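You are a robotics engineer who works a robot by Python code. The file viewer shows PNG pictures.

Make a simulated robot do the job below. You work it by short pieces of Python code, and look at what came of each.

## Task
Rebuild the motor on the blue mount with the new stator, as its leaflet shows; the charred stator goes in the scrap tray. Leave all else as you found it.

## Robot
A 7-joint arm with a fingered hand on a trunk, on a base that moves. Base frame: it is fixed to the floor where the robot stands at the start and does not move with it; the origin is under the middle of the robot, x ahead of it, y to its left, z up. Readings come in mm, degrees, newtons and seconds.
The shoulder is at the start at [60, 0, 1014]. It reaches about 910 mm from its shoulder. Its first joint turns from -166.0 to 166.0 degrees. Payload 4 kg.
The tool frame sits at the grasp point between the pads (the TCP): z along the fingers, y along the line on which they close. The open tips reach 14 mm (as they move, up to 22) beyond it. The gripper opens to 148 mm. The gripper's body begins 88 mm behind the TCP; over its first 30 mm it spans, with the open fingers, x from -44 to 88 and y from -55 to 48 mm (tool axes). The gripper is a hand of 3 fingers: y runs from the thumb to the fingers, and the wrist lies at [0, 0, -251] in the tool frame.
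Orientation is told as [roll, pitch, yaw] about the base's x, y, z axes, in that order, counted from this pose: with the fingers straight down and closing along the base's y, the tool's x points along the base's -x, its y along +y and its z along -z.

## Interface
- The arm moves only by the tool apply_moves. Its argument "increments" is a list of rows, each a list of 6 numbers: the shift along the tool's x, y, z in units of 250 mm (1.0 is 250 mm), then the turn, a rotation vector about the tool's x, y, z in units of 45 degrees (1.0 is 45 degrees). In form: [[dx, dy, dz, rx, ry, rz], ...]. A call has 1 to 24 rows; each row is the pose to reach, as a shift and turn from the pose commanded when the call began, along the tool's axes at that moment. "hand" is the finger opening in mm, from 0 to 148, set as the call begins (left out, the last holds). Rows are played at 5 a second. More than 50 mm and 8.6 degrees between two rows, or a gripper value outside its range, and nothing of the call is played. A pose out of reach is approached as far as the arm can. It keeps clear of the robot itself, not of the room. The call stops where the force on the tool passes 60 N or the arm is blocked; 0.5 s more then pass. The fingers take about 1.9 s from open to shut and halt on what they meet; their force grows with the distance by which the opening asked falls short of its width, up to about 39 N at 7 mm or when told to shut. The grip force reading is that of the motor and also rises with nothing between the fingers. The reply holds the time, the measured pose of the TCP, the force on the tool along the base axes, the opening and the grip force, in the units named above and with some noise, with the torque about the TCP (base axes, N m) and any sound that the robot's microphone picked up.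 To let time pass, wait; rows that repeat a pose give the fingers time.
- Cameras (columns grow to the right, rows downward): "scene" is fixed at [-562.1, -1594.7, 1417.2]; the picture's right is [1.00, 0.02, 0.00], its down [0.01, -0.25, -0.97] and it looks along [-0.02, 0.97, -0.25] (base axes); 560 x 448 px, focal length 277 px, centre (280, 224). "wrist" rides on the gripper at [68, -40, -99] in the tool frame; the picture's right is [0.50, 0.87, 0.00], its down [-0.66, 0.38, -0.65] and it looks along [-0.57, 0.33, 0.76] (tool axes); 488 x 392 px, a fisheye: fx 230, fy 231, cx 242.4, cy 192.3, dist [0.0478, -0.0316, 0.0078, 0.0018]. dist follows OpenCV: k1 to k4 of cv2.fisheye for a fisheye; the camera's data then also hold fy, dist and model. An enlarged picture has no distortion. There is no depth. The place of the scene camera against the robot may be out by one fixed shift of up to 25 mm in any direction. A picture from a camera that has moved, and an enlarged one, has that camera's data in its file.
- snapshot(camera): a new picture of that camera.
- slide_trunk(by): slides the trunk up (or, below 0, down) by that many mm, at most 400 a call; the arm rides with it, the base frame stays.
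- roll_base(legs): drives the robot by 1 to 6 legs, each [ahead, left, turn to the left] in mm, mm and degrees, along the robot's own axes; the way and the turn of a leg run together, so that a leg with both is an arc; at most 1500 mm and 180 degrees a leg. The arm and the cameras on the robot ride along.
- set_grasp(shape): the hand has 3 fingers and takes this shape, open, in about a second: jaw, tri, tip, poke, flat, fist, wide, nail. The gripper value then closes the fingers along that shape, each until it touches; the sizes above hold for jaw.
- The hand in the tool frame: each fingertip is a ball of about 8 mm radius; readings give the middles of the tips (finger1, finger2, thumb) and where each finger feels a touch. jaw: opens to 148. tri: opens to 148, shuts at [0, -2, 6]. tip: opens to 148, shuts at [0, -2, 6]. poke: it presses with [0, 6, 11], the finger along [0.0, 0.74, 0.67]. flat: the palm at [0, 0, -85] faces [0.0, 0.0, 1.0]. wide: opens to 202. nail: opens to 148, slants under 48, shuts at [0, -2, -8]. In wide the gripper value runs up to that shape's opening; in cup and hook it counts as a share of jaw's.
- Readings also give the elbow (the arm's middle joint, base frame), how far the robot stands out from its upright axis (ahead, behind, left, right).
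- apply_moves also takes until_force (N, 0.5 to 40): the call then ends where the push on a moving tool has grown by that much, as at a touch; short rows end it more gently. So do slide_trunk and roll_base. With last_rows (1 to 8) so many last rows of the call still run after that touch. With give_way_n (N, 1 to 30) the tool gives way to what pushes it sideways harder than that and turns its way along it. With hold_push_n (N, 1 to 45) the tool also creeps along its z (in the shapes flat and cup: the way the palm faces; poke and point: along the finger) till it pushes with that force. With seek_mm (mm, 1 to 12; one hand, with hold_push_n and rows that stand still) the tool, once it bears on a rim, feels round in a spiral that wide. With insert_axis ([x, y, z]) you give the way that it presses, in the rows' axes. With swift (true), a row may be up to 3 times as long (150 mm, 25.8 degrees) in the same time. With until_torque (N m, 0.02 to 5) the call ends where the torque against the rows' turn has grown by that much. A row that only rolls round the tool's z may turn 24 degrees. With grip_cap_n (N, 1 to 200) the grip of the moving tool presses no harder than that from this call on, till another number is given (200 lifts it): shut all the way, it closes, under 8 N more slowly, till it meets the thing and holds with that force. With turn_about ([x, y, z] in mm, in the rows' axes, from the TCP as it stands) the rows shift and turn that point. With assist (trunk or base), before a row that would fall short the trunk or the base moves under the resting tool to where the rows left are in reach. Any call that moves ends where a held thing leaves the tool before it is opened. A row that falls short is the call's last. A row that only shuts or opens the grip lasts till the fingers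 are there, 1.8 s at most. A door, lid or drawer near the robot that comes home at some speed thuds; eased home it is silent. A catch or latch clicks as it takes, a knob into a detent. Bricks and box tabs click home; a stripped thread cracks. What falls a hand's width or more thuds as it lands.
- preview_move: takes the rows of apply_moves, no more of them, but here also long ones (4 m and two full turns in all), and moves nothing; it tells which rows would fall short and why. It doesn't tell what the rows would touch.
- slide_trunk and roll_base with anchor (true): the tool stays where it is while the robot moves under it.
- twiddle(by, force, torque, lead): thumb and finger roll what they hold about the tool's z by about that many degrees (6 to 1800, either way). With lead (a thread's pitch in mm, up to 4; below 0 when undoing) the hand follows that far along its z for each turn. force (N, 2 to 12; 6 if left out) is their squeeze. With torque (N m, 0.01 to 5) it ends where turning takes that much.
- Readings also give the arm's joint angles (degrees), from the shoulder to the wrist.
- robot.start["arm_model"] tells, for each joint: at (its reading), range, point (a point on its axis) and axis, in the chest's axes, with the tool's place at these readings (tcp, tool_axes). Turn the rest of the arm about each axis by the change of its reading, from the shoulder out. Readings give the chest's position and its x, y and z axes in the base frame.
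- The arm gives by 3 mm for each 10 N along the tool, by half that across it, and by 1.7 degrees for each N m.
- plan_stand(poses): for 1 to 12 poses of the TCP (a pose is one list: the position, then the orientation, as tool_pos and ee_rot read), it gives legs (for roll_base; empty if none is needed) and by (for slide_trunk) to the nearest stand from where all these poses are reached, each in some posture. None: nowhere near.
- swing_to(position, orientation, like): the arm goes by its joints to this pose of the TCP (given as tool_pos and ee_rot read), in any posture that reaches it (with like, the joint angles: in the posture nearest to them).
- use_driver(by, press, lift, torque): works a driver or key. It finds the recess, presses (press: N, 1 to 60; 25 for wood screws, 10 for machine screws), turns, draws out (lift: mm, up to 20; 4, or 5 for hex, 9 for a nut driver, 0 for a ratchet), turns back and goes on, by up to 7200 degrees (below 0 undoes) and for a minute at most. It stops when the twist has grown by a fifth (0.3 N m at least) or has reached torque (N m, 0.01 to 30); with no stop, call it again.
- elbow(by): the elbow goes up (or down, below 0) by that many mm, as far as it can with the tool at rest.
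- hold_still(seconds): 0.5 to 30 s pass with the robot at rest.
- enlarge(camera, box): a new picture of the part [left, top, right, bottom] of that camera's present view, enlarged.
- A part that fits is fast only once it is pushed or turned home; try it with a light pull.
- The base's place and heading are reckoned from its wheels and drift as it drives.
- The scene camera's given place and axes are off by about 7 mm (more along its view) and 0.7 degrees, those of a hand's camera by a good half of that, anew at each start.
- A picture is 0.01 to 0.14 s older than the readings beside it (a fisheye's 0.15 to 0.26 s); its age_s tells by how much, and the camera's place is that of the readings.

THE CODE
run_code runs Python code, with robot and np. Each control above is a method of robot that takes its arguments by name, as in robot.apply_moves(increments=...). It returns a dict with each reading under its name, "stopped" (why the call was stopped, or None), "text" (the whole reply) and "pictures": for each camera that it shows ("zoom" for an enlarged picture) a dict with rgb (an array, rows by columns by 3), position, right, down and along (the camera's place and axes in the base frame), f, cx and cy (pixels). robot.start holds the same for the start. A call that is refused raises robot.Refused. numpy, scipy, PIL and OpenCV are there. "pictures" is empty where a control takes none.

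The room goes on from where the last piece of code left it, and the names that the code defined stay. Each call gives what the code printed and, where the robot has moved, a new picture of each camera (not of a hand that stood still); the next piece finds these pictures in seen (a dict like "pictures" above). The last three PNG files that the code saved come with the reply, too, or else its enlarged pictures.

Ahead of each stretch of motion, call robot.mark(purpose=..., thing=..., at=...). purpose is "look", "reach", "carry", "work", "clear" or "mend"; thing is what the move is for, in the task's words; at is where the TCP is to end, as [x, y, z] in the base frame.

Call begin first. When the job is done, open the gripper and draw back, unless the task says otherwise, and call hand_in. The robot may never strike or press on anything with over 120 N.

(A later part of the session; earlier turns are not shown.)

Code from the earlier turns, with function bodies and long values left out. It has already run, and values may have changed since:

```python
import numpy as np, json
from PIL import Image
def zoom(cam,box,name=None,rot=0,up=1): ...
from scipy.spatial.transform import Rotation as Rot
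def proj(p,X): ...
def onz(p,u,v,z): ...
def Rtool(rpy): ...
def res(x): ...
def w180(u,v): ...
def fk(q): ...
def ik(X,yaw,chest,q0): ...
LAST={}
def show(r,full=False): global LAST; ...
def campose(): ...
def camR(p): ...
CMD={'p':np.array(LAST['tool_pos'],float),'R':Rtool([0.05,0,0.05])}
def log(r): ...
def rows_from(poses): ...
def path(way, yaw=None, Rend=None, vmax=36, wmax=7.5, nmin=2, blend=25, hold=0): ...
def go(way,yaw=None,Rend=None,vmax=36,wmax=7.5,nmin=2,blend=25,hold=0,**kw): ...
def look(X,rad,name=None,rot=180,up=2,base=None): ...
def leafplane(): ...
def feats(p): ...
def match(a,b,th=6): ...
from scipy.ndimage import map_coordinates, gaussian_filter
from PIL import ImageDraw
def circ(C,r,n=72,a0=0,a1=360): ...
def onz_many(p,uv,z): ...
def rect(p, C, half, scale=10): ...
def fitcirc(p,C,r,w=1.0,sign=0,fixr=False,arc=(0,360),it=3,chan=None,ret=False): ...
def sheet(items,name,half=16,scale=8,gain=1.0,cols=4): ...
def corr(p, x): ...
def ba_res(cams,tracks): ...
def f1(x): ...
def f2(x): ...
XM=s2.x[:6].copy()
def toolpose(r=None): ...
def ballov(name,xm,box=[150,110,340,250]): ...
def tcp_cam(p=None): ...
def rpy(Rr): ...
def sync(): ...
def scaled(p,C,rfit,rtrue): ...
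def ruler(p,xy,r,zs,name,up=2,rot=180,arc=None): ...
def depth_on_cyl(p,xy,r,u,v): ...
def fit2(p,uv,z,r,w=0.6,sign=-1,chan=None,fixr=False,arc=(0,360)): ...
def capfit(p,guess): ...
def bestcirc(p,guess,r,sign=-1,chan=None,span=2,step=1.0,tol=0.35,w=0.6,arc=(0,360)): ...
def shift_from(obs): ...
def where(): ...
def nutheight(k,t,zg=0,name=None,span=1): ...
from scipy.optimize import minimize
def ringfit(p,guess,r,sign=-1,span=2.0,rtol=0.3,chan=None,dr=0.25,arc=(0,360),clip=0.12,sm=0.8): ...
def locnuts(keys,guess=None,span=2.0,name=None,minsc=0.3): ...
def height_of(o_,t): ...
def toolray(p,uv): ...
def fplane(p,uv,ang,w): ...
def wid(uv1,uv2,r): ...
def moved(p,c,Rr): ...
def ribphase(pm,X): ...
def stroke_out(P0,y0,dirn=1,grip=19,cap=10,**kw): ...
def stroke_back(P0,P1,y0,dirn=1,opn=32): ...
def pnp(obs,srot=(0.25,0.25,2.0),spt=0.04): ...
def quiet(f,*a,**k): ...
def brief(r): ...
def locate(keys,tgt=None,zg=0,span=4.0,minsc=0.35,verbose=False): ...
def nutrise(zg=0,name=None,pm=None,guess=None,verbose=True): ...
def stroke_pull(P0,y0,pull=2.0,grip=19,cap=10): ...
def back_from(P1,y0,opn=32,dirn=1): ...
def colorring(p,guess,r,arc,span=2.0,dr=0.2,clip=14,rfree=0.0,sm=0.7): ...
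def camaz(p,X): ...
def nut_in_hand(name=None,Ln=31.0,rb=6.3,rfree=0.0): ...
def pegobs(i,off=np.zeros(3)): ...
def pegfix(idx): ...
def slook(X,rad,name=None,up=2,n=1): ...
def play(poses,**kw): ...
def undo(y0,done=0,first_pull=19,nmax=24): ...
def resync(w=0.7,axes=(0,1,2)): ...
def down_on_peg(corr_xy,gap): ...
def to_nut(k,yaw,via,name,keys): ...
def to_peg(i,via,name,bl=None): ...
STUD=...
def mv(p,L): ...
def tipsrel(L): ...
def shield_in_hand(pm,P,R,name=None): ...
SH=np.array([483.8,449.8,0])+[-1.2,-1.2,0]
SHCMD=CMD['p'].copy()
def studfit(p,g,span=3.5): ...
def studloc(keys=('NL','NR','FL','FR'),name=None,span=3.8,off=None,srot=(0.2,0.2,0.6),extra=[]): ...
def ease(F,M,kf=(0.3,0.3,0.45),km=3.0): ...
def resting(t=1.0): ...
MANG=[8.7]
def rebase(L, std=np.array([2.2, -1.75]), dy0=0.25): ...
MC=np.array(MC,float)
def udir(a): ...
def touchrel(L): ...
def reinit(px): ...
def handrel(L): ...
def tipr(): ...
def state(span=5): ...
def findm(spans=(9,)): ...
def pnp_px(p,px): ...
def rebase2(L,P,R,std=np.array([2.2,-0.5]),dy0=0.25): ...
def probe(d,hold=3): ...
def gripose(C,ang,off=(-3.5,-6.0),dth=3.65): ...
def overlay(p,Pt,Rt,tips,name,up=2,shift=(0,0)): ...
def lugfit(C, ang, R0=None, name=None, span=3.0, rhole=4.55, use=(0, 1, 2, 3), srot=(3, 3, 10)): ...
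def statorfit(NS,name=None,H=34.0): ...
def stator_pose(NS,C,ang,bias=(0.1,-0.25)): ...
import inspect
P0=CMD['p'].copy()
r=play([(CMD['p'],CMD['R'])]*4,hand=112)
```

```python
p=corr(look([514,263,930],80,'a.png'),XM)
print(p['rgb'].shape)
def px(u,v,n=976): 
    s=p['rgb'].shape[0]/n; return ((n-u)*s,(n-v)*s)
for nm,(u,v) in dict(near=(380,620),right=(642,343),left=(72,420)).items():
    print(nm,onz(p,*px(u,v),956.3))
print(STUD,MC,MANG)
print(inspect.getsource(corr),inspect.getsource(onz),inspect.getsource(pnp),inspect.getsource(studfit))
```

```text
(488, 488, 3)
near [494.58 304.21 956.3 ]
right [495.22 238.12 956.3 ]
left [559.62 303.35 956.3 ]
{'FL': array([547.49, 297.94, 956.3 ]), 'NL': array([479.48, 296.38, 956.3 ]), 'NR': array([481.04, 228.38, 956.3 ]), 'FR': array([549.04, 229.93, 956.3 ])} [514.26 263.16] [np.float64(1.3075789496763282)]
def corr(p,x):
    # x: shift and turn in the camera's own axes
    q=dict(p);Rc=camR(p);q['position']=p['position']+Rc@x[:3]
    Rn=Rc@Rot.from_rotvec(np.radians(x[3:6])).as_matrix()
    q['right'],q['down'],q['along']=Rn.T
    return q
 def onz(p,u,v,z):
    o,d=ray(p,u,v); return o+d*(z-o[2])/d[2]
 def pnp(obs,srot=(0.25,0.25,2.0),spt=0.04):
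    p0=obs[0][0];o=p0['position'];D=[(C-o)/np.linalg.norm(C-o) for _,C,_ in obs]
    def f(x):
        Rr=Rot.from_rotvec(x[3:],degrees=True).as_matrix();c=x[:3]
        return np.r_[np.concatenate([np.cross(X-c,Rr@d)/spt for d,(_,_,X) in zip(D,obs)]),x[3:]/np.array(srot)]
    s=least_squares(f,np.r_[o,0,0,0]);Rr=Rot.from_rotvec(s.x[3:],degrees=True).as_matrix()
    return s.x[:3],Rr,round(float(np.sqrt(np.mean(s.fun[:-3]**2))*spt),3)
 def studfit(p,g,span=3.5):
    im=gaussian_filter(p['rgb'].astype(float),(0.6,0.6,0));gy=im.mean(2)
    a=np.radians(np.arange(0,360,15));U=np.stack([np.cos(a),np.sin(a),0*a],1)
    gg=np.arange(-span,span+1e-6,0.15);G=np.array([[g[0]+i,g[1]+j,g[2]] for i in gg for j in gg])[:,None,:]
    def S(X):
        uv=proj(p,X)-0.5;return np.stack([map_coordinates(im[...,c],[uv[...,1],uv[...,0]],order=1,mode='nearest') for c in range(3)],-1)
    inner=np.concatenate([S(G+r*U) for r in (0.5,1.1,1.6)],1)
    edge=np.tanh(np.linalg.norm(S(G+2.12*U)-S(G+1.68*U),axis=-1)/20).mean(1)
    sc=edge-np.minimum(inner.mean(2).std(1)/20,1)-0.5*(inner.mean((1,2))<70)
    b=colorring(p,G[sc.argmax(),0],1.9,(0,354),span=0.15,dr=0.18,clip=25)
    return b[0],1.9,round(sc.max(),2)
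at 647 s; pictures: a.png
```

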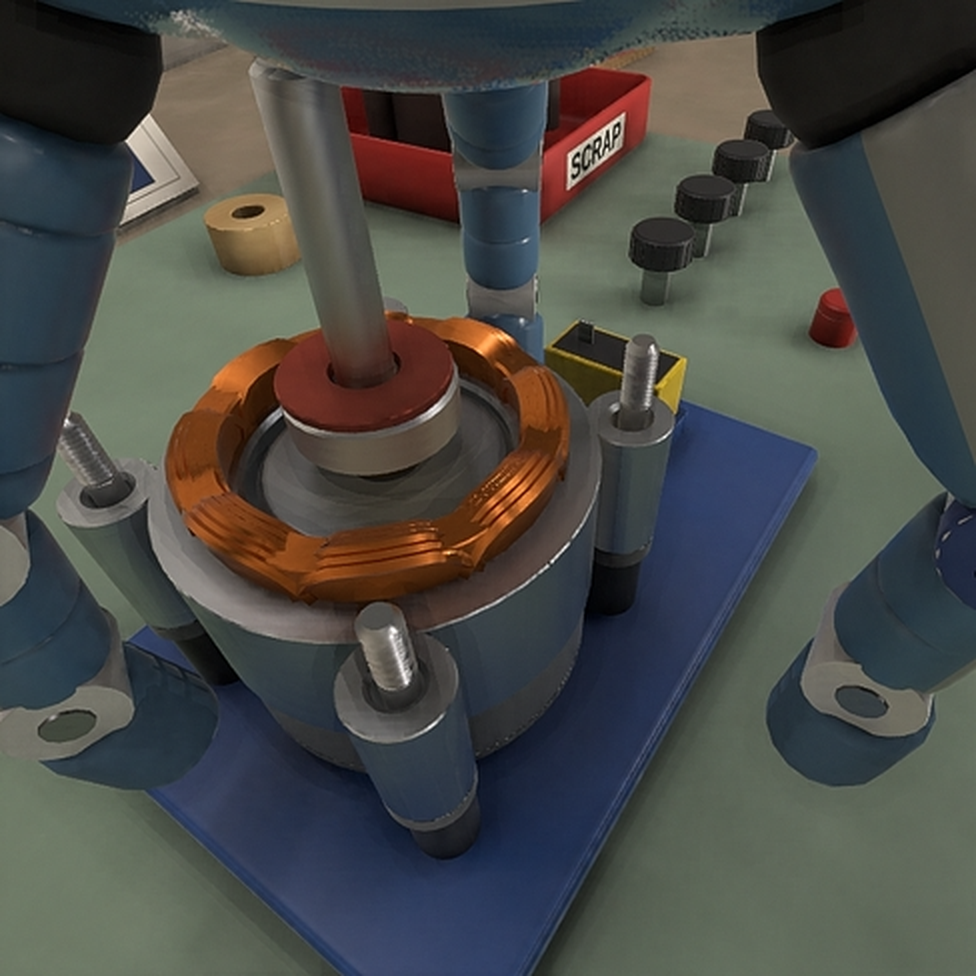

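```python
L=studloc(keys=('NL','NR','FL'),name='a.png',span=5,off=np.array([14,7.5,0]),srot=(0.2,0.2,5))
P,R=tcp_cam()
print(P,rpy(R))
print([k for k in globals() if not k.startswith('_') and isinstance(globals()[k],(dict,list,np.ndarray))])
p=zoom('scene',[380,170,560,290],'b.png',0,2)
```

```text
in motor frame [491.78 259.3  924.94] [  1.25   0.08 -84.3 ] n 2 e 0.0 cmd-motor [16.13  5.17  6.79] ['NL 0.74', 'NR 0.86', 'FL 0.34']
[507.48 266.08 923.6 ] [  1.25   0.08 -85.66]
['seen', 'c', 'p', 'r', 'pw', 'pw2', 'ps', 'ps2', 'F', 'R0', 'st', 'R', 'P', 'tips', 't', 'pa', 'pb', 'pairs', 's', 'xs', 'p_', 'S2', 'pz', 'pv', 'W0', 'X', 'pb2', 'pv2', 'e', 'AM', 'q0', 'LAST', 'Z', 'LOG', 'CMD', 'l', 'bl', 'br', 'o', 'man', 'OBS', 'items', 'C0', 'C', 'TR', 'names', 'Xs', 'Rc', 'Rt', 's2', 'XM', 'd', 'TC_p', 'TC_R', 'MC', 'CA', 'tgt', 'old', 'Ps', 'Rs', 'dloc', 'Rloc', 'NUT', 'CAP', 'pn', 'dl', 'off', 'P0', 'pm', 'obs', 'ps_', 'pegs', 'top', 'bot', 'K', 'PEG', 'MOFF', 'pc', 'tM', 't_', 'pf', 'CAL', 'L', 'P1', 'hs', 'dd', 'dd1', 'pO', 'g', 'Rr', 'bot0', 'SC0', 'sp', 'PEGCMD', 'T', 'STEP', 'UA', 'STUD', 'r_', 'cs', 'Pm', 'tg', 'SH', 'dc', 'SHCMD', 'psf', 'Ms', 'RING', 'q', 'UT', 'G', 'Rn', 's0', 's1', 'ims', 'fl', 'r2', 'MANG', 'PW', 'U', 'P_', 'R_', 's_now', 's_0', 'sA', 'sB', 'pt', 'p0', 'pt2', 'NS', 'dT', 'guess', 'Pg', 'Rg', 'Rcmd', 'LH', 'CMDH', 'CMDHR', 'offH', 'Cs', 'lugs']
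at 647 s; pictures: a.png, b.png
```

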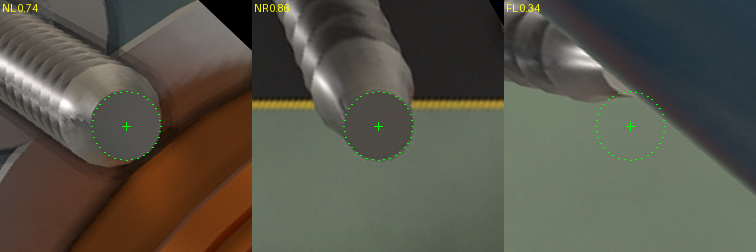

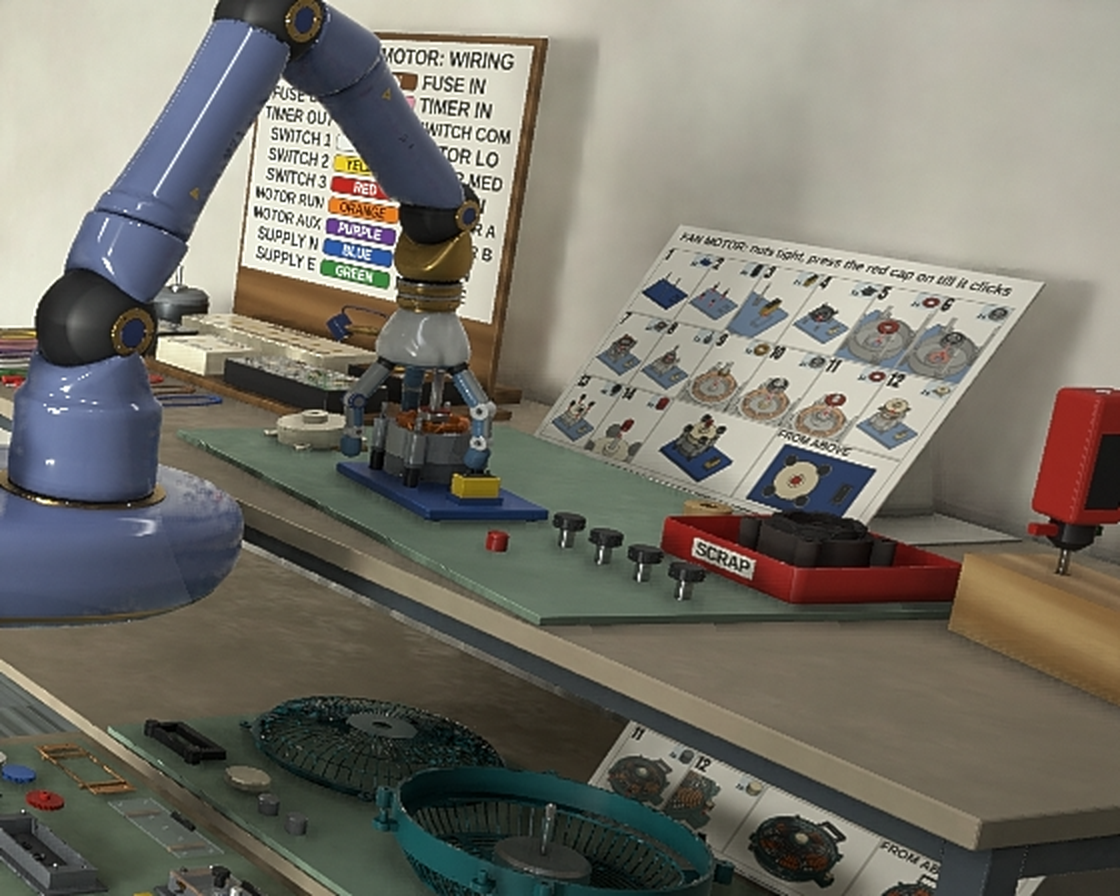

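```python
rebase2(L,P,R)
robot.mark(purpose='clear',thing='new stator',at=[508,265,1030])
r=go([[507.9,265.0,1032],[520,330,1036]],yaw=-88,vmax=34,blend=14,nmin=4)
robot.mark(purpose='reach',thing='front shield',at=[550,466,895])
r=go([[548,445,1000],[550,464,950]],yaw=-90,vmax=36,blend=40,hold=1,hand=100)
where()
p=look([552,466,885],80,'a.png')
```

```text
rebased -1.6123180059853723 [527.87 269.8 ] [np.float64(-0.3047390563090442)]
clock: 649.0 | tool_pos: [520.5, 329.8, 1027.2] | ee_rot: [0.0, 0.2, -87.3] | contact_force: [0.5, 0.8, -0.5] | moment: [-0.03, 0.01, 0.0] | finger_gap: 109.0 | gripper_force: 0.0
clock: 650.9 | tool_pos: [550.0, 462.4, 940.4] | ee_rot: [-0.3, -0.1, -89.5] | contact_force: [-0.6, -0.2, -0.2] | moment: [0.0, 0.01, 0.01] | finger_gap: 99.7 | gripper_force: 0.0
   tcp(cam) [549.54 463.6  941.42] [ -0.28  -0.09 -89.47] cmd [550. 464. 950.] [  0.   0. -90.] tips [[50.6, 28.9, 6.0], [-49.4, 28.0, 5.9], [0.4, -58.0, 5.5]]
at 651 s; pictures: scene, wrist, a.png
```

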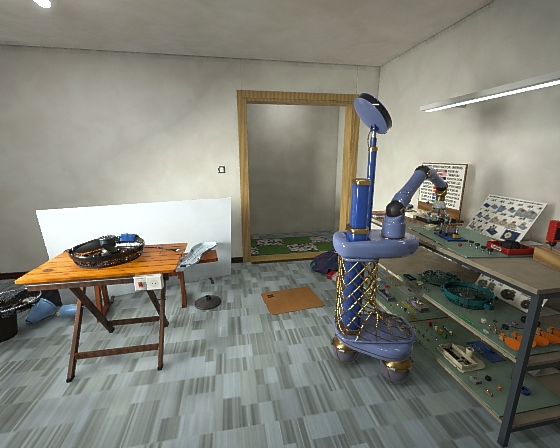

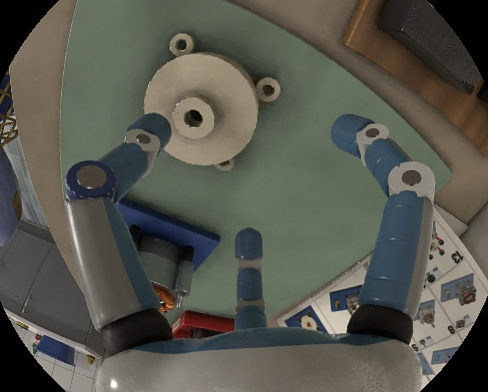

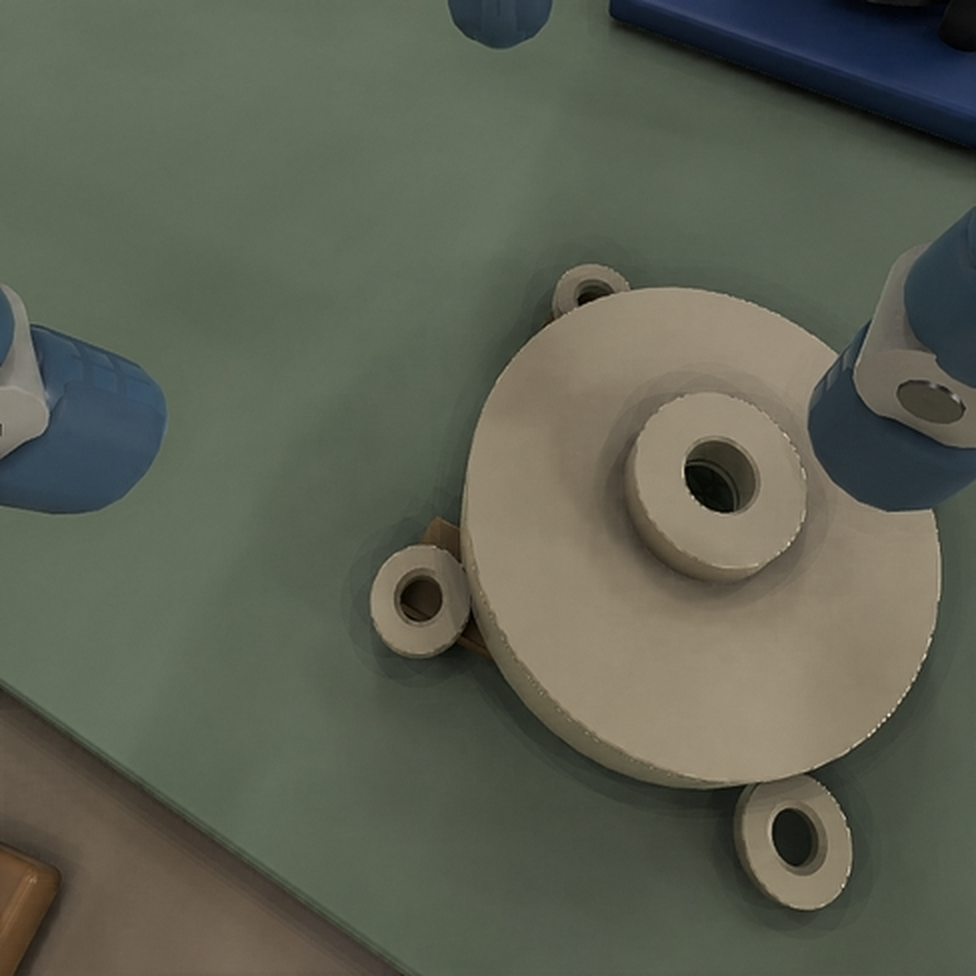

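```python
pm=corr(p,XM)
def px(p,u,v,n=976): 
    s=p['rgb'].shape[0]/n; return ((n-u)*s,(n-v)*s)
print('hub',onz(pm,*px(pm,722,477),904))
for nm,(u,v) in dict(a=(420,598),b=(797,840),c=(592,298)).items(): print(nm,onz(pm,*px(pm,u,v),877))
print(SH,SHCMD)
```

```text
hub [505.73 466.44 904.  ]
a [543.01 500.65 877.  ]
b [475.21 499.95 877.  ]
c [545.99 430.55 877.  ]
[482.6 448.6   0. ] [480.03 452.24 897.38]
at 651 s; pictures: none, as the robot has not moved
```

```python
resync(1.0,(2,))
print(CMD['p'])
def shield_pts(C,Rb,cam,rl=8.3,rh=4.45,rhub=13.85,rhh=5.9):
    # visible edge points of the shield (origin: middle of its top face), hidden ones dropped
    cl=Rb.T@(cam-C);out=[]
    def vis(X):
        ok=np.ones(len(X),bool)
        for r_,z0,z1 in ((39.9,-21.4,0),(13.9,0,9.9)):
            for t in np.linspace(0.004,0.45,60):
                Y=X+(cl-X)*t;ok&=~((np.hypot(Y[:,0],Y[:,1])<r_)&(Y[:,2]>z0)&(Y[:,2]<z1-0.05))
        return ok
    def add(k,c,r_,w,n=72,dr=0.22):
        a=np.radians(np.linspace(0,360,n,endpoint=False));V=np.stack([np.cos(a),np.sin(a),0*a],1)
        ok=vis(c+(r_+0.4)*V)&vis(c+(r_-0.4)*V) if c[2]<-1 else vis(c+r_*V+[0,0,0.1])
        if ok.sum()>4: out.append((k,(c+(r_+dr)*V)[ok],(c+(r_-dr)*V)[ok],w*ok.mean()))
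    add(4,np.zeros(3),39.8,2,144,0.35);add(5,np.array([0,0,9.9]),rhub,1);add(5,np.array([0,0,9.9]),rhh,1)
    for k in range(4):
        c=48.1*udir(90*k)+[0,0,-17.1];add(k,c,rl,1);add(k,c,rh,0.7)
    return out
def shieldfit(C,ang,R0_=None,name=None,starts=None,srot=4.0,**kw):
    C=np.array(C,float);Rb=Rot.from_euler('z',ang,degrees=True).as_matrix() if R0_ is None else R0_
    base=campose()
    pics=[corr(look(C+Rb@(48.1*udir(90*k)+[0,0,-17.1]),16,base=base),XM) for k in range(4)]+[corr(look(C,50,base=base),XM),corr(look(C+Rb@[0,0,9.9],22,base=base),XM)]
    pts=shield_pts(C,Rb,pics[0]['position'],**kw)
    def pose(x): return C+x[:3],Rot.from_rotvec(x[3:],degrees=True).as_matrix()@Rb
    x=np.zeros(6)
    for sm,wide in ((5,4.0),(2.5,2.2),(0.8,1.0)):
        ims=[gaussian_filter(p['rgb'].astype(float),(sm/(2.5 if k==4 else 1),)*2+(0,)) for k,p in enumerate(pics)]
        def S(k,X):
            uv=proj(pics[k],X)-0.5;return np.stack([map_coordinates(ims[k][...,c],[uv[...,1],uv[...,0]],order=1,mode='nearest') for c in range(3)],-1)
        def parts(x):
            c,Rs=pose(x);o=[]
            for k,A,B,w in pts:
                M=(A+B)/2;D=(A-B)/2*wide
                o.append(w*np.tanh(np.linalg.norm(S(k,c+(M+D)@Rs.T)-S(k,c+(M-D)@Rs.T),axis=-1)/22).mean())
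            return o
        o=minimize(lambda x:-sum(parts(x))+0.01*((x[3:5]/srot)**2).sum(),x,method='Nelder-Mead',options=dict(xatol=0.005,fatol=1e-4,maxiter=900,initial_simplex=x+np.r_[np.zeros((1,6)),np.eye(6)*0.2*wide]));x=o.x
    c,Rs=pose(x);P,R=tcp_cam(base);e=Rot.from_matrix(Rs).as_euler('xyz',degrees=True)
    print('   shield top',c,e,'in tool',R.T@(c-P),'score',round(-o.fun,2),[round(float(s/w),2) for s,(k,A,B,w) in zip(parts(x),pts)])
    if name:
        big=corr(look(c+Rs@[0,0,-10],66,base=base),XM)
        im=Image.fromarray(big['rgb']).resize((976,976),Image.LANCZOS);d=ImageDraw.Draw(im)
        for k,A,B,w in pts:
            for u,v in proj(big,c+(A+B)/2@Rs.T)[::2]*2: d.ellipse((u-1,v-1,u+1,v+1),fill=(0,255,0))
        im.rotate(180).save(name)
    return dict(C=c,R=Rs,P=P,Rt=R,inC=R.T@(c-P),inR=R.T@Rs,ang=e[2])
SF=shieldfit([507.5,466.3,894],45.6,name='a.png')
SF=shieldfit(SF['C'],0,SF['R'],name='a.png')
```

```text
[550.   464.   940.91]
   shield top [507.17 466.46 894.59] [-5.61 -4.01 47.21] in tool [  3.32 -42.12  47.03] score 7.0 [0.87, 0.94, 0.95, 0.81, 0.53, 0.98, 0.74, 0.36, 0.04, 0.92, 0.95]
   shield top [507.22 466.35 894.46] [-5.81 -4.23 47.27] in tool [  3.22 -42.06  47.16] score 7.25 [0.89, 0.96, 0.93, 0.95, 0.55, 0.99, 0.68, 0.37, 0.04, 0.92, 0.88]
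at 651 s; pictures: a.png
```

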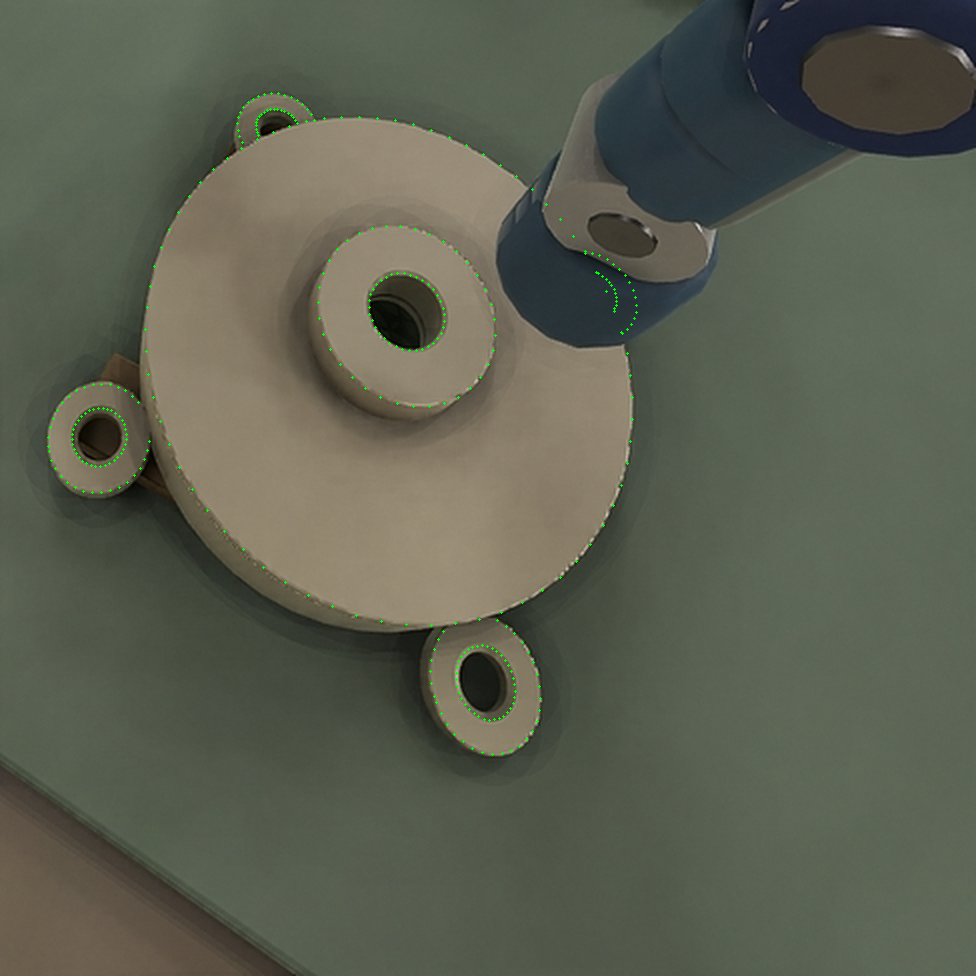

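```python
Rs=SF['R'];ax=Rs[:,2]
Rg=Rs@Rtool([0,0,-135])
P,R=tcp_cam();dP=CMD['p']-P;dR=R.T@CMD['R']
Pg=SF['C']+1.8*ax-Rg@np.array([-0.87,0.5,0])
Pc=Pg+np.array([0.5,0.4,0]);Rcmd=Rg@dR
print(Pg,rpy(Rg),Pc,rpy(Rcmd))
robot.mark(purpose='reach',thing='front shield',at=[round(float(v)) for v in Pg])
r=go([Pc+34*ax,Pc],Rend=Rcmd,vmax=16,blend=16,hold=1,until_force=6)
where()
SF2=shieldfit(SF['C'],0,SF['R'],name='a.png')
print(rpy(SF2['inR']@np.diag([1,1,1])),SF2['inR'][:,2])
```

```text
[506.47 467.23 896.17] [  7.1   -1.1  -88.01] [506.97 467.63 896.17] [  7.39  -0.94 -88.52]
clock: 654.6 | tool_pos: [505.8, 468.7, 896.9] | ee_rot: [7.3, -0.9, -88.3] | contact_force: [-0.1, -0.6, -0.3] | moment: [0.01, 0.0, 0.01] | finger_gap: 99.7 | gripper_force: 0.0
   tcp(cam) [505.   467.68 896.61] [  7.24  -0.95 -88.36] cmd [506.97 467.63 896.17] [  7.39  -0.94 -88.52] tips [[50.6, 28.9, 6.0], [-49.4, 28.0, 5.9], [0.4, -58.0, 5.5]]
   shield top [506.   466.92 893.45] [-5.96 -4.51 47.1 ] in tool [-0.73  0.58  3.26] score 6.85 [0.98, 0.85, 0.69, 0.81, 0.76, 0.94, 0.56, 0.97, 0.93]
[   0.14   -0.09 -135.17] [ 0. -0. -1.]
at 655 s; pictures: scene, wrist, a.png
```

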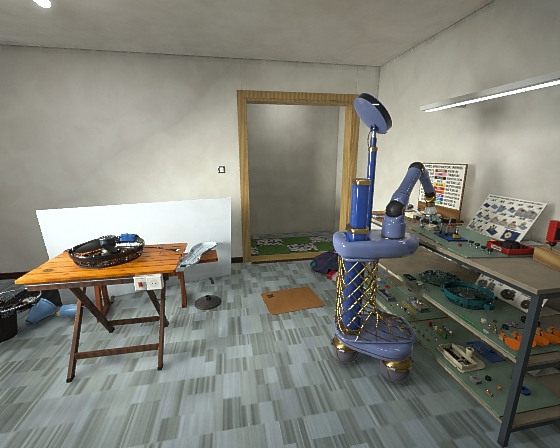

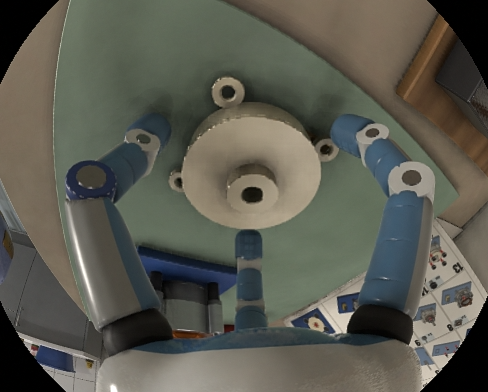

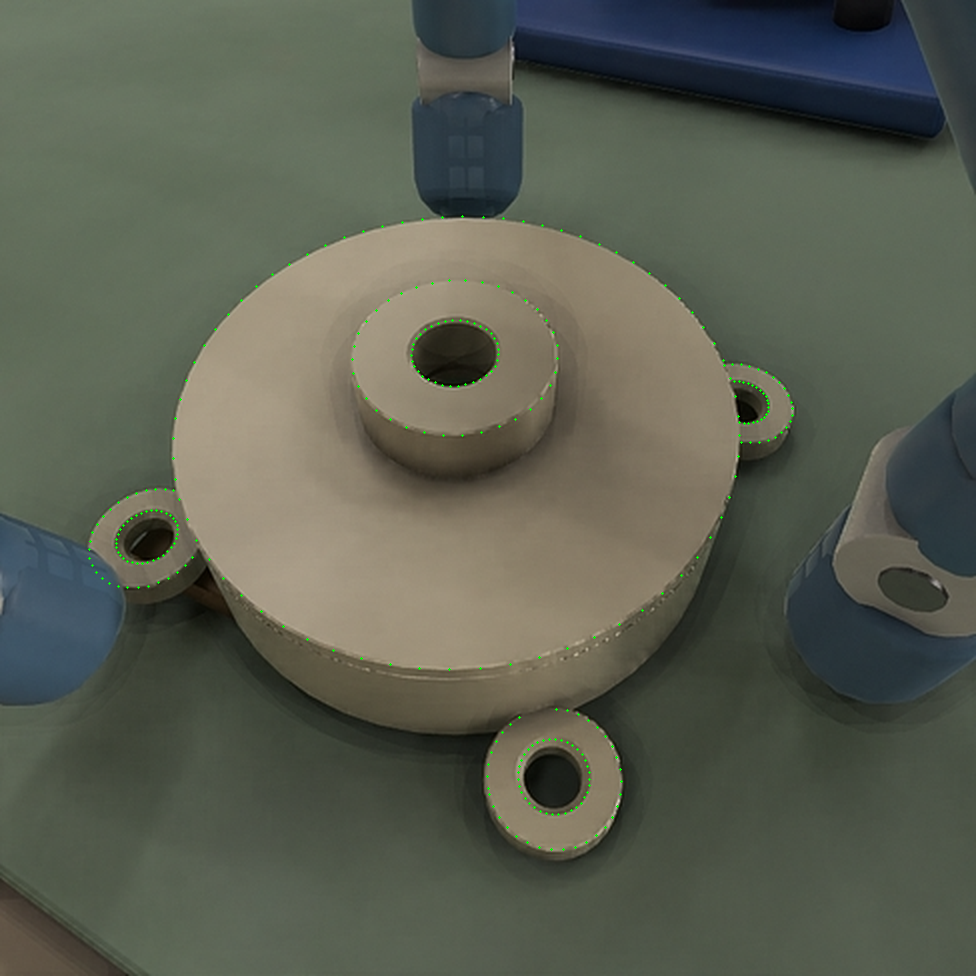

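```python
ax=SF2['R'][:,2];P0=CMD['p']-1.8*ax;Rc_=CMD['R'].copy()
robot.mark(purpose='reach',thing='front shield',at=[round(float(v)) for v in P0])
r=play([(P0,Rc_)]*4,hand=66,grip_cap_n=10)
robot.mark(purpose='carry',thing='front shield',at=[528,270,962])
if 72<r['finger_gap']<82:
    r=go([P0+25*ax,[510,450,975]],Rend=Rtool([0,0,-89.5]),vmax=22,blend=20,hold=1)
where()
P,R=tcp_cam()
SF3=shieldfit(P+R@[-0.8,0.5,1.4],0,R@SF2['inR'],name='a.png')
print(rpy(SF3['inR']),SF3['inR'][:,2])
```

```text
clock: 655.9 | tool_pos: [506.0, 468.0, 894.5] | ee_rot: [7.2, -0.9, -88.3] | contact_force: [-0.3, 0.3, -0.2] | mean force: [0.15, 0.33, 0.18] | moment: [0.01, 0.03, -0.01] | finger_gap: 74.3 | gripper_force: 10.2 | touch: [[35.3, 18.5, 6.0], [-34.2, 20.1, 6.2], [-0.8, -39.4, 6.0]]
clock: 657.6 | tool_pos: [507.8, 449.3, 975.4] | ee_rot: [-0.4, 0.1, -89.1] | contact_force: [0.8, 0.7, -1.4] | moment: [0.0, -0.01, 0.01] | finger_gap: 74.2 | gripper_force: 10.5 | touch: [[34.0, 18.4, 6.4], [-35.6, 18.7, 6.5], [-1.0, -40.1, 6.1]]
   tcp(cam) [509.69 448.84 975.47] [ -0.29   0.19 -88.97] cmd [510. 450. 975.] [  0.    0.  -89.5] tips [[39.3, 21.2, 6.0], [-39.0, 22.3, 6.5], [0.0, -45.3, 6.1]]
   shield top [509.92 448.4  975.04] [ 0.34  0.23 46.35] in tool [-0.44  0.22  0.43] score 5.81 [0.93, 0.79, 0.78, 0.34, 0.18, 0.72, 0.64, 0.87, 0.95]
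[   0.01    0.16 -135.32] [ 0.  0. -1.]
at 658 s; pictures: scene, wrist, a.png
```

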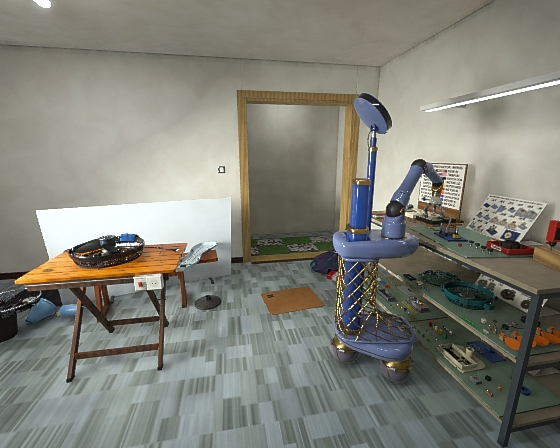

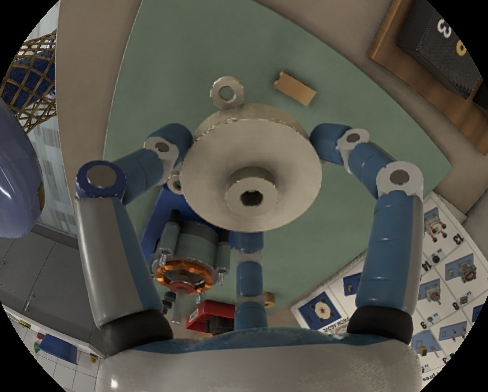

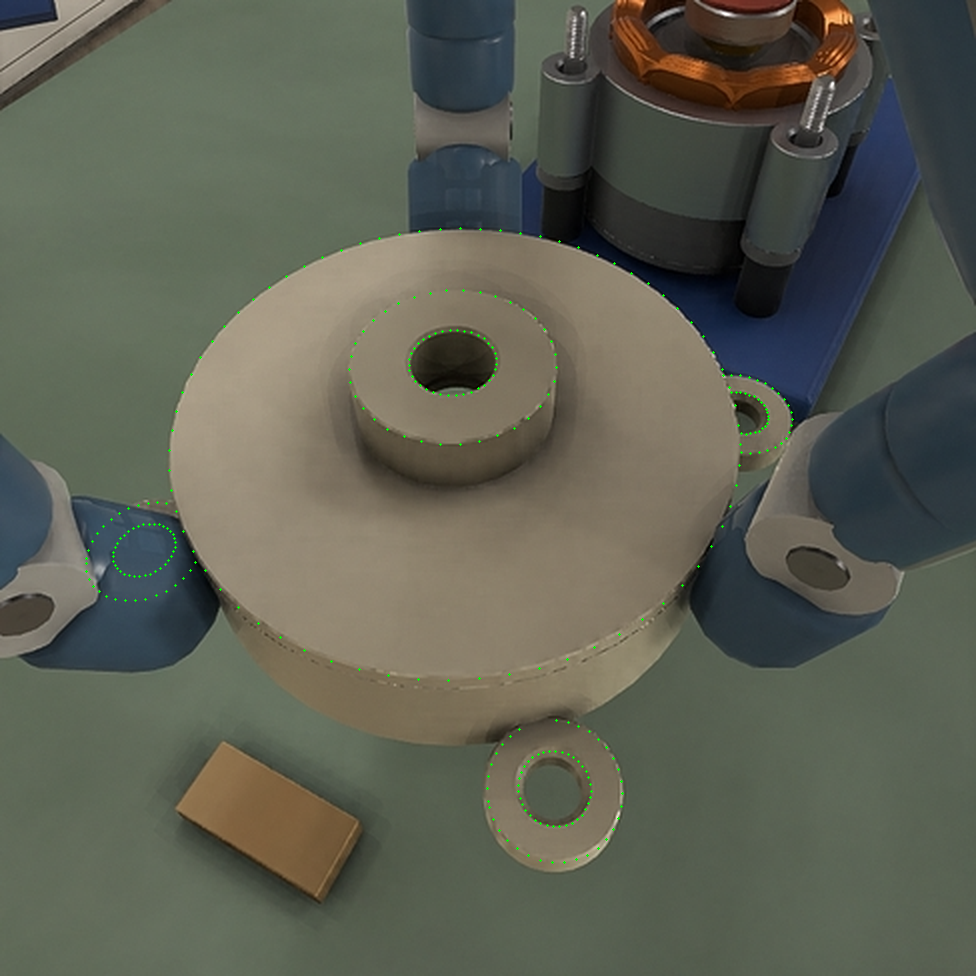

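```python
p=look([528,270,955],62,'b.png')
L=studloc(keys=('NL','FL','FR','NR'),name='a.png',span=5,off=np.array([1.5,0,0]),srot=(0.2,0.2,5))
```

```text
in motor frame [508.86 450.73 975.12] [ -0.4    0.06 -89.55] n 3 e 0.015 cmd-motor [ 1.14 -0.73 -0.12] ['NL 0.83', 'FL 0.78', 'FR 0.62', 'NR -0.45']
at 658 s; pictures: b.png, a.png
```

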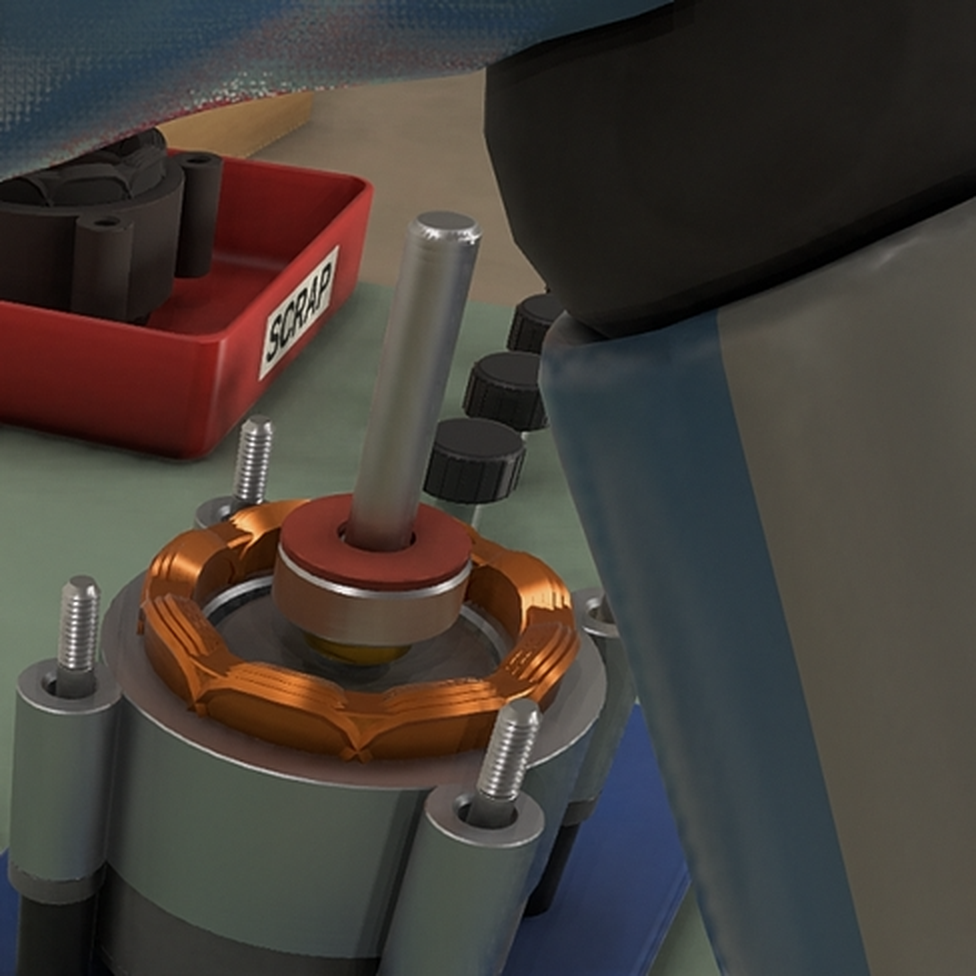

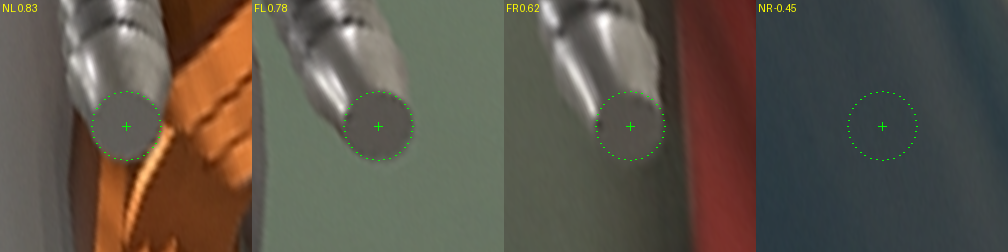

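```python
def tomotor(p,L):
    q=dict(p);q['position']=L['c']+L['Rr']@(p['position']-L['o'])
    for k in ('right','down','along'): q[k]=L['Rr']@p[k]
    return q
def stackfit(L,name):
    it=[]
    for lab,z,r_,rad,arc,rf,sp in (('shaft',1000,4.1,12,(0,354),0.15,2.5),('washer',957.5,13.0,20,(0,354),0.4,2.5),('core',939,39.8,50,(60,170),0,2.5)):
        g=np.r_[MC,z];pm=tomotor(corr(look(g+[1.5,-1,0],rad),XM),L)
        b=colorring(pm,g,r_,arc,span=sp,rfree=rf);print(lab,b[0]-g,b[1:]);it.append((lab,pm,b[0],b[1]))
    for k in ('NL','FL'):
        g=np.r_[STUD[k][:2],939];pm=tomotor(corr(look(g+[1.5,-1,0],14),XM),L)
        b=colorring(pm,g,8.3,(0,354),span=2.5);print(k,b[0]-g,b[1:]);it.append((k,pm,b[0],(b[1],4.55)))
    sheet(it,name,half=16,scale=10,cols=3)
stackfit(L,'a.png')
```

```text
shaft [ 0.68 -2.31  0.  ] (np.float64(3.797), np.float64(0.94))
washer [1.71 0.54 0.  ] (np.float64(13.343), np.float64(0.41))
core [0.74 1.44 0.  ] (np.float64(39.8), np.float64(0.89))
NL [ 0.84 -0.22  0.  ] (np.float64(8.3), np.float64(0.84))
FL [ 0.96 -0.37  0.  ] (np.float64(8.3), np.float64(0.76))
at 658 s; pictures: a.png
```

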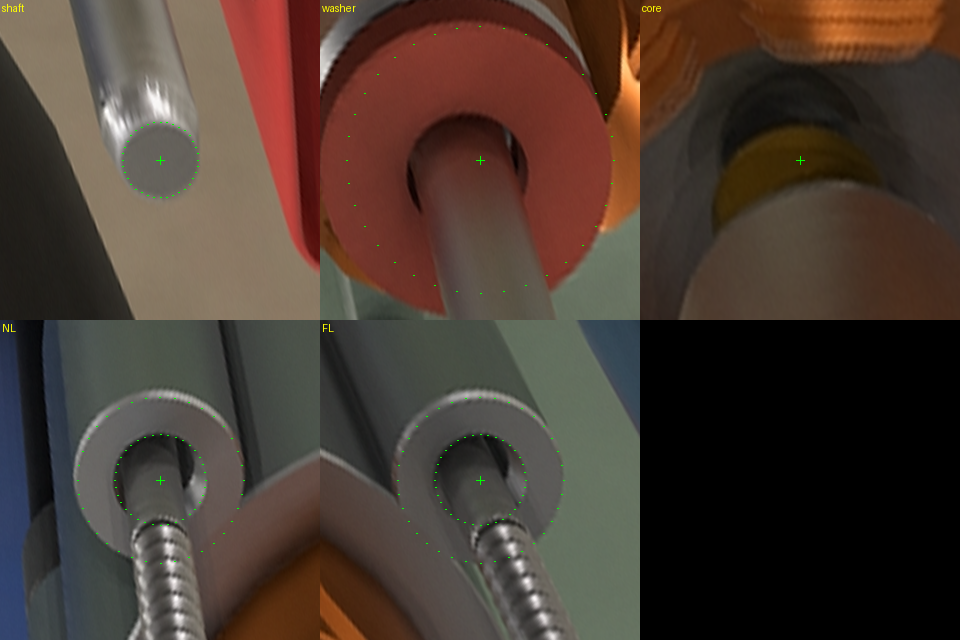

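```python
Pt,Rt_=stator_pose(SF3,[*MC,1012],45+MANG[0])
print(Pt,rpy(Rt_))
off=CMD['p']-L['P'];dR=L['R'].T@CMD['R']
Pc=Pt+off;Rcmd=Rt_@dR
print(Pc,rpy(Rcmd))
r=go([[517,385,1046],[Pc[0],Pc[1],1046],Pc],Rend=Rcmd,vmax=30,blend=[45,12],hold=1)
where()
L=studloc(keys=('NL','FL','NR'),name='a.png',span=4,off=np.array([1,-1,0]),srot=(0.2,0.2,1))
P,R=tcp_cam()
SF4=shieldfit(P+R@SF3['inC'],0,R@SF3['inR'],name='b.png')
```

```text
[ 527.65  270.25 1012.43] [  0.36   0.22 -90.62]
[ 528.79  269.51 1012.31] [  0.76   0.16 -90.57]
clock: 660.0 | tool_pos: [529.7, 269.5, 1011.9] | ee_rot: [0.5, 0.2, -90.0] | contact_force: [0.1, -0.6, -0.3] | moment: [0.01, 0.01, 0.0] | finger_gap: 74.2 | gripper_force: 10.0 | touch: [[33.8, 19.0, 5.7], [-34.7, 19.7, 6.2], [-1.1, -40.1, 5.9]]
   tcp(cam) [ 530.3   268.72 1011.52] [  0.56   0.24 -89.97] cmd [ 528.79  269.51 1012.31] [  0.76   0.16 -90.57] tips [[39.3, 21.2, 6.0], [-39.0, 22.3, 6.5], [0.0, -45.3, 6.1]]
   in motor frame [ 532.61  268.03 1003.68] [  0.57   0.24 -91.  ] n 2 e 0.003 cmd-motor [-3.83  1.48  8.63] ['NL 0.47', 'FL 0.94', 'NR 0.23']
   shield top [ 530.5   268.09 1010.79] [-0.19 -0.33 45.19] in tool [-0.64  0.2   0.73] score 5.89 [0.96, 0.8, 0.93, 0.3, 0.15, 0.78, 0.56, 0.83, 0.81]
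at 660 s; pictures: scene, wrist, a.png, b.png
```

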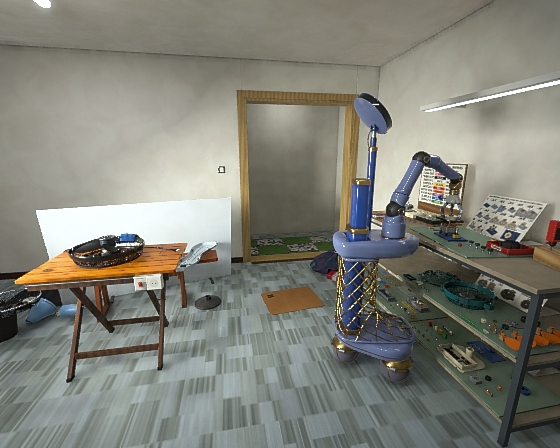

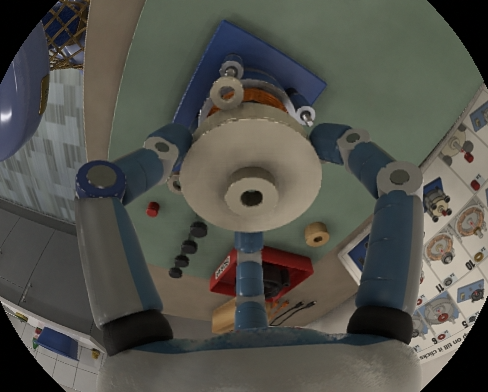

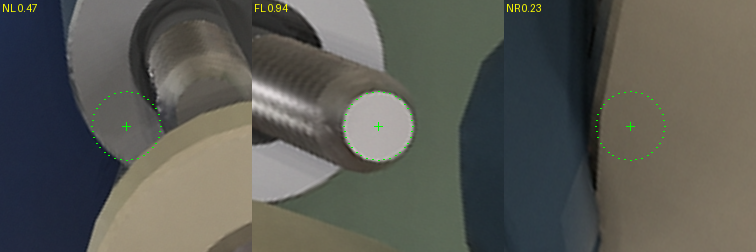

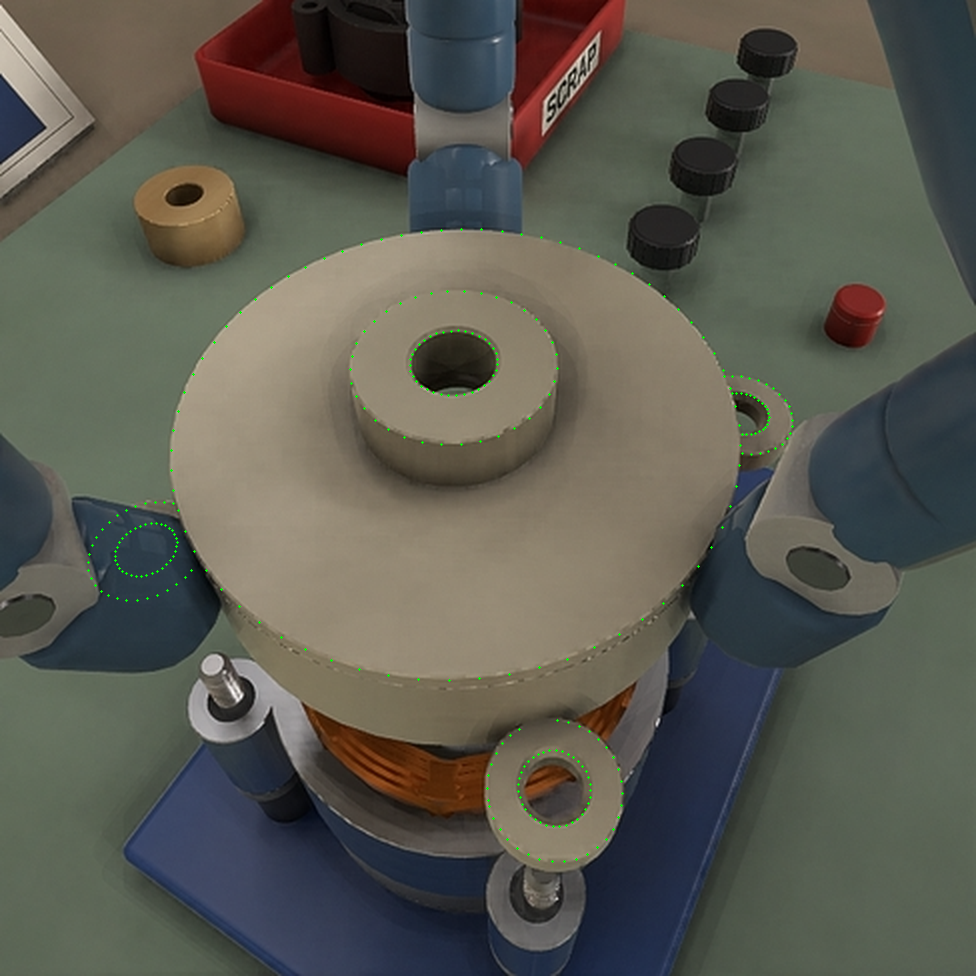

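```python
it=[];obs=[]
g=STUD['FL']+[1,-1,0];pm=corr(look(g,12),XM);b=studfit(pm,g,4);print('FL stud',b[0]-STUD['FL'],b[2]);obs.append((pm,b[0],STUD['FL']))
for k,arc,o_ in (('NL',(20,240),[0.84,-0.22,0]),('FL',(-60,160),[0.96,-0.37,0])):
    g=np.r_[STUD[k][:2],939]+o_;pm=corr(look(g+[1.0,-1,0],14),XM)
    b=colorring(pm,g+[1,-1,0],8.3,arc,span=2.5);b2=colorring(pm,b[0],4.55,(0,354),span=1.0);print(k,b[0]-g,b[1:],b2[0]-g,b2[2]);it.append((k,pm,b[0],(b[1],4.55)));obs.append((pm,b[0],g))
sheet(it,'a.png',half=14,scale=14)
c,Rr,e=pnp(obs,srot=(0.2,0.2,1),spt=0.15);p0=obs[0][0]
L=dict(P=c+Rr@(P-p0['position']),R=Rr@R,c=c,Rr=Rr,e=e,o=p0['position'])
print(L['P'],rpy(L['R']),e,'shield centre - MC',L['P']+L['R']@SF4['inC']-[*MC,0])
print(Rot.from_matrix(L['R']@SF4['inR']).as_euler('xyz',degrees=True),45+MANG[0])
```

```text
FL stud [ 1.06 -0.39  0.  ] 0.94
NL [ 1.94 -0.42  0.  ] (np.float64(8.3), np.float64(0.99)) [ 2.14 -0.58  0.  ] 0.85
FL [0.95 0.06 0.  ] (np.float64(8.3), np.float64(0.87)) [ 1.25 -0.22  0.  ] 0.95
[ 528.06  269.57 1013.75] [  0.6    0.12 -90.17] 0.112 shield centre - MC [   0.4    -0.87 1013.02]
[-0.29 -0.28 44.99] 44.695260943690954
at 660 s; pictures: a.png
```

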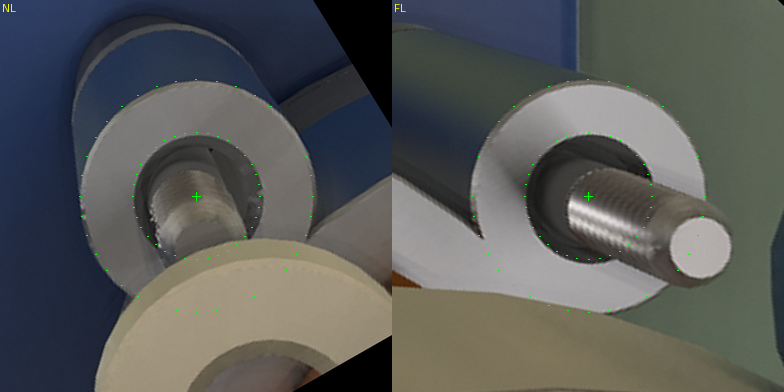

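```python
P0=CMD['p'].copy();Rn=Rot.from_euler('xyz',[0.25,0.05,-0.35],degrees=True).as_matrix()@CMD['R']
r=go([P0+[-0.7,1.1,-4],[P0[0]-0.7,P0[1]+1.1,983]],Rend=Rn,vmax=6,blend=2,hold=1,until_force=3.5)
where()
P,R=tcp_cam()
SF4=shieldfit(P+R@SF3['inC'],0,R@SF3['inR'],name='b.png')
L=studloc(keys=('NL','FL','NR'),name='a.png',span=3,off=np.array([1,-0.5,0]),srot=(0.2,0.2,1))
```

```text
clock: 661.9 | tool_pos: [527.6, 270.2, 984.3] | ee_rot: [0.4, 0.3, -90.6] | contact_force: [-0.1, -0.3, -0.5] | moment: [-0.02, -0.02, -0.01] | finger_gap: 74.3 | gripper_force: 9.7 | touch: [[34.1, 18.9, 5.1], [-34.8, 19.1, 7.0], [-1.2, -40.3, 6.2]]
   tcp(cam) [529.66 270.45 983.27] [  0.48   0.23 -90.49] cmd [528.09 270.61 983.  ] [  0.71   0.41 -90.92] tips [[39.3, 21.2, 6.0], [-39.0, 22.3, 6.5], [0.0, -45.3, 6.1]]
   shield top [529.89 269.82 982.79] [ 0.18 -0.33 44.69] in tool [-0.63  0.24  0.48] score 5.88 [0.97, 0.76, 0.72, 0.31, 0.16, 0.88, 0.61, 0.9, 0.93]
Traceback (most recent call last):
  File "code166", line 6, in <module>
    L=studloc(keys=('NL','FL','NR'),name='a.png',span=3,off=np.array([1,-0.5,0]),srot=(0.2,0.2,1))
  File "code76", line 21, in studloc
    c,Rr,e=pnp(obs,srot=srot,spt=0.08);p0=obs[0][0]
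           ~~~^^^^^^^^^^^^^^^^^^^^^^^^
  File "code43", line 3, in pnp
    p0=obs[0][0];o=p0['position'];D=[(C-o)/np.linalg.norm(C-o) for _,C,_ in obs]
       ~~~^^^
IndexError: list index out of range
at 662 s; pictures: scene, wrist, b.png, a.png
```

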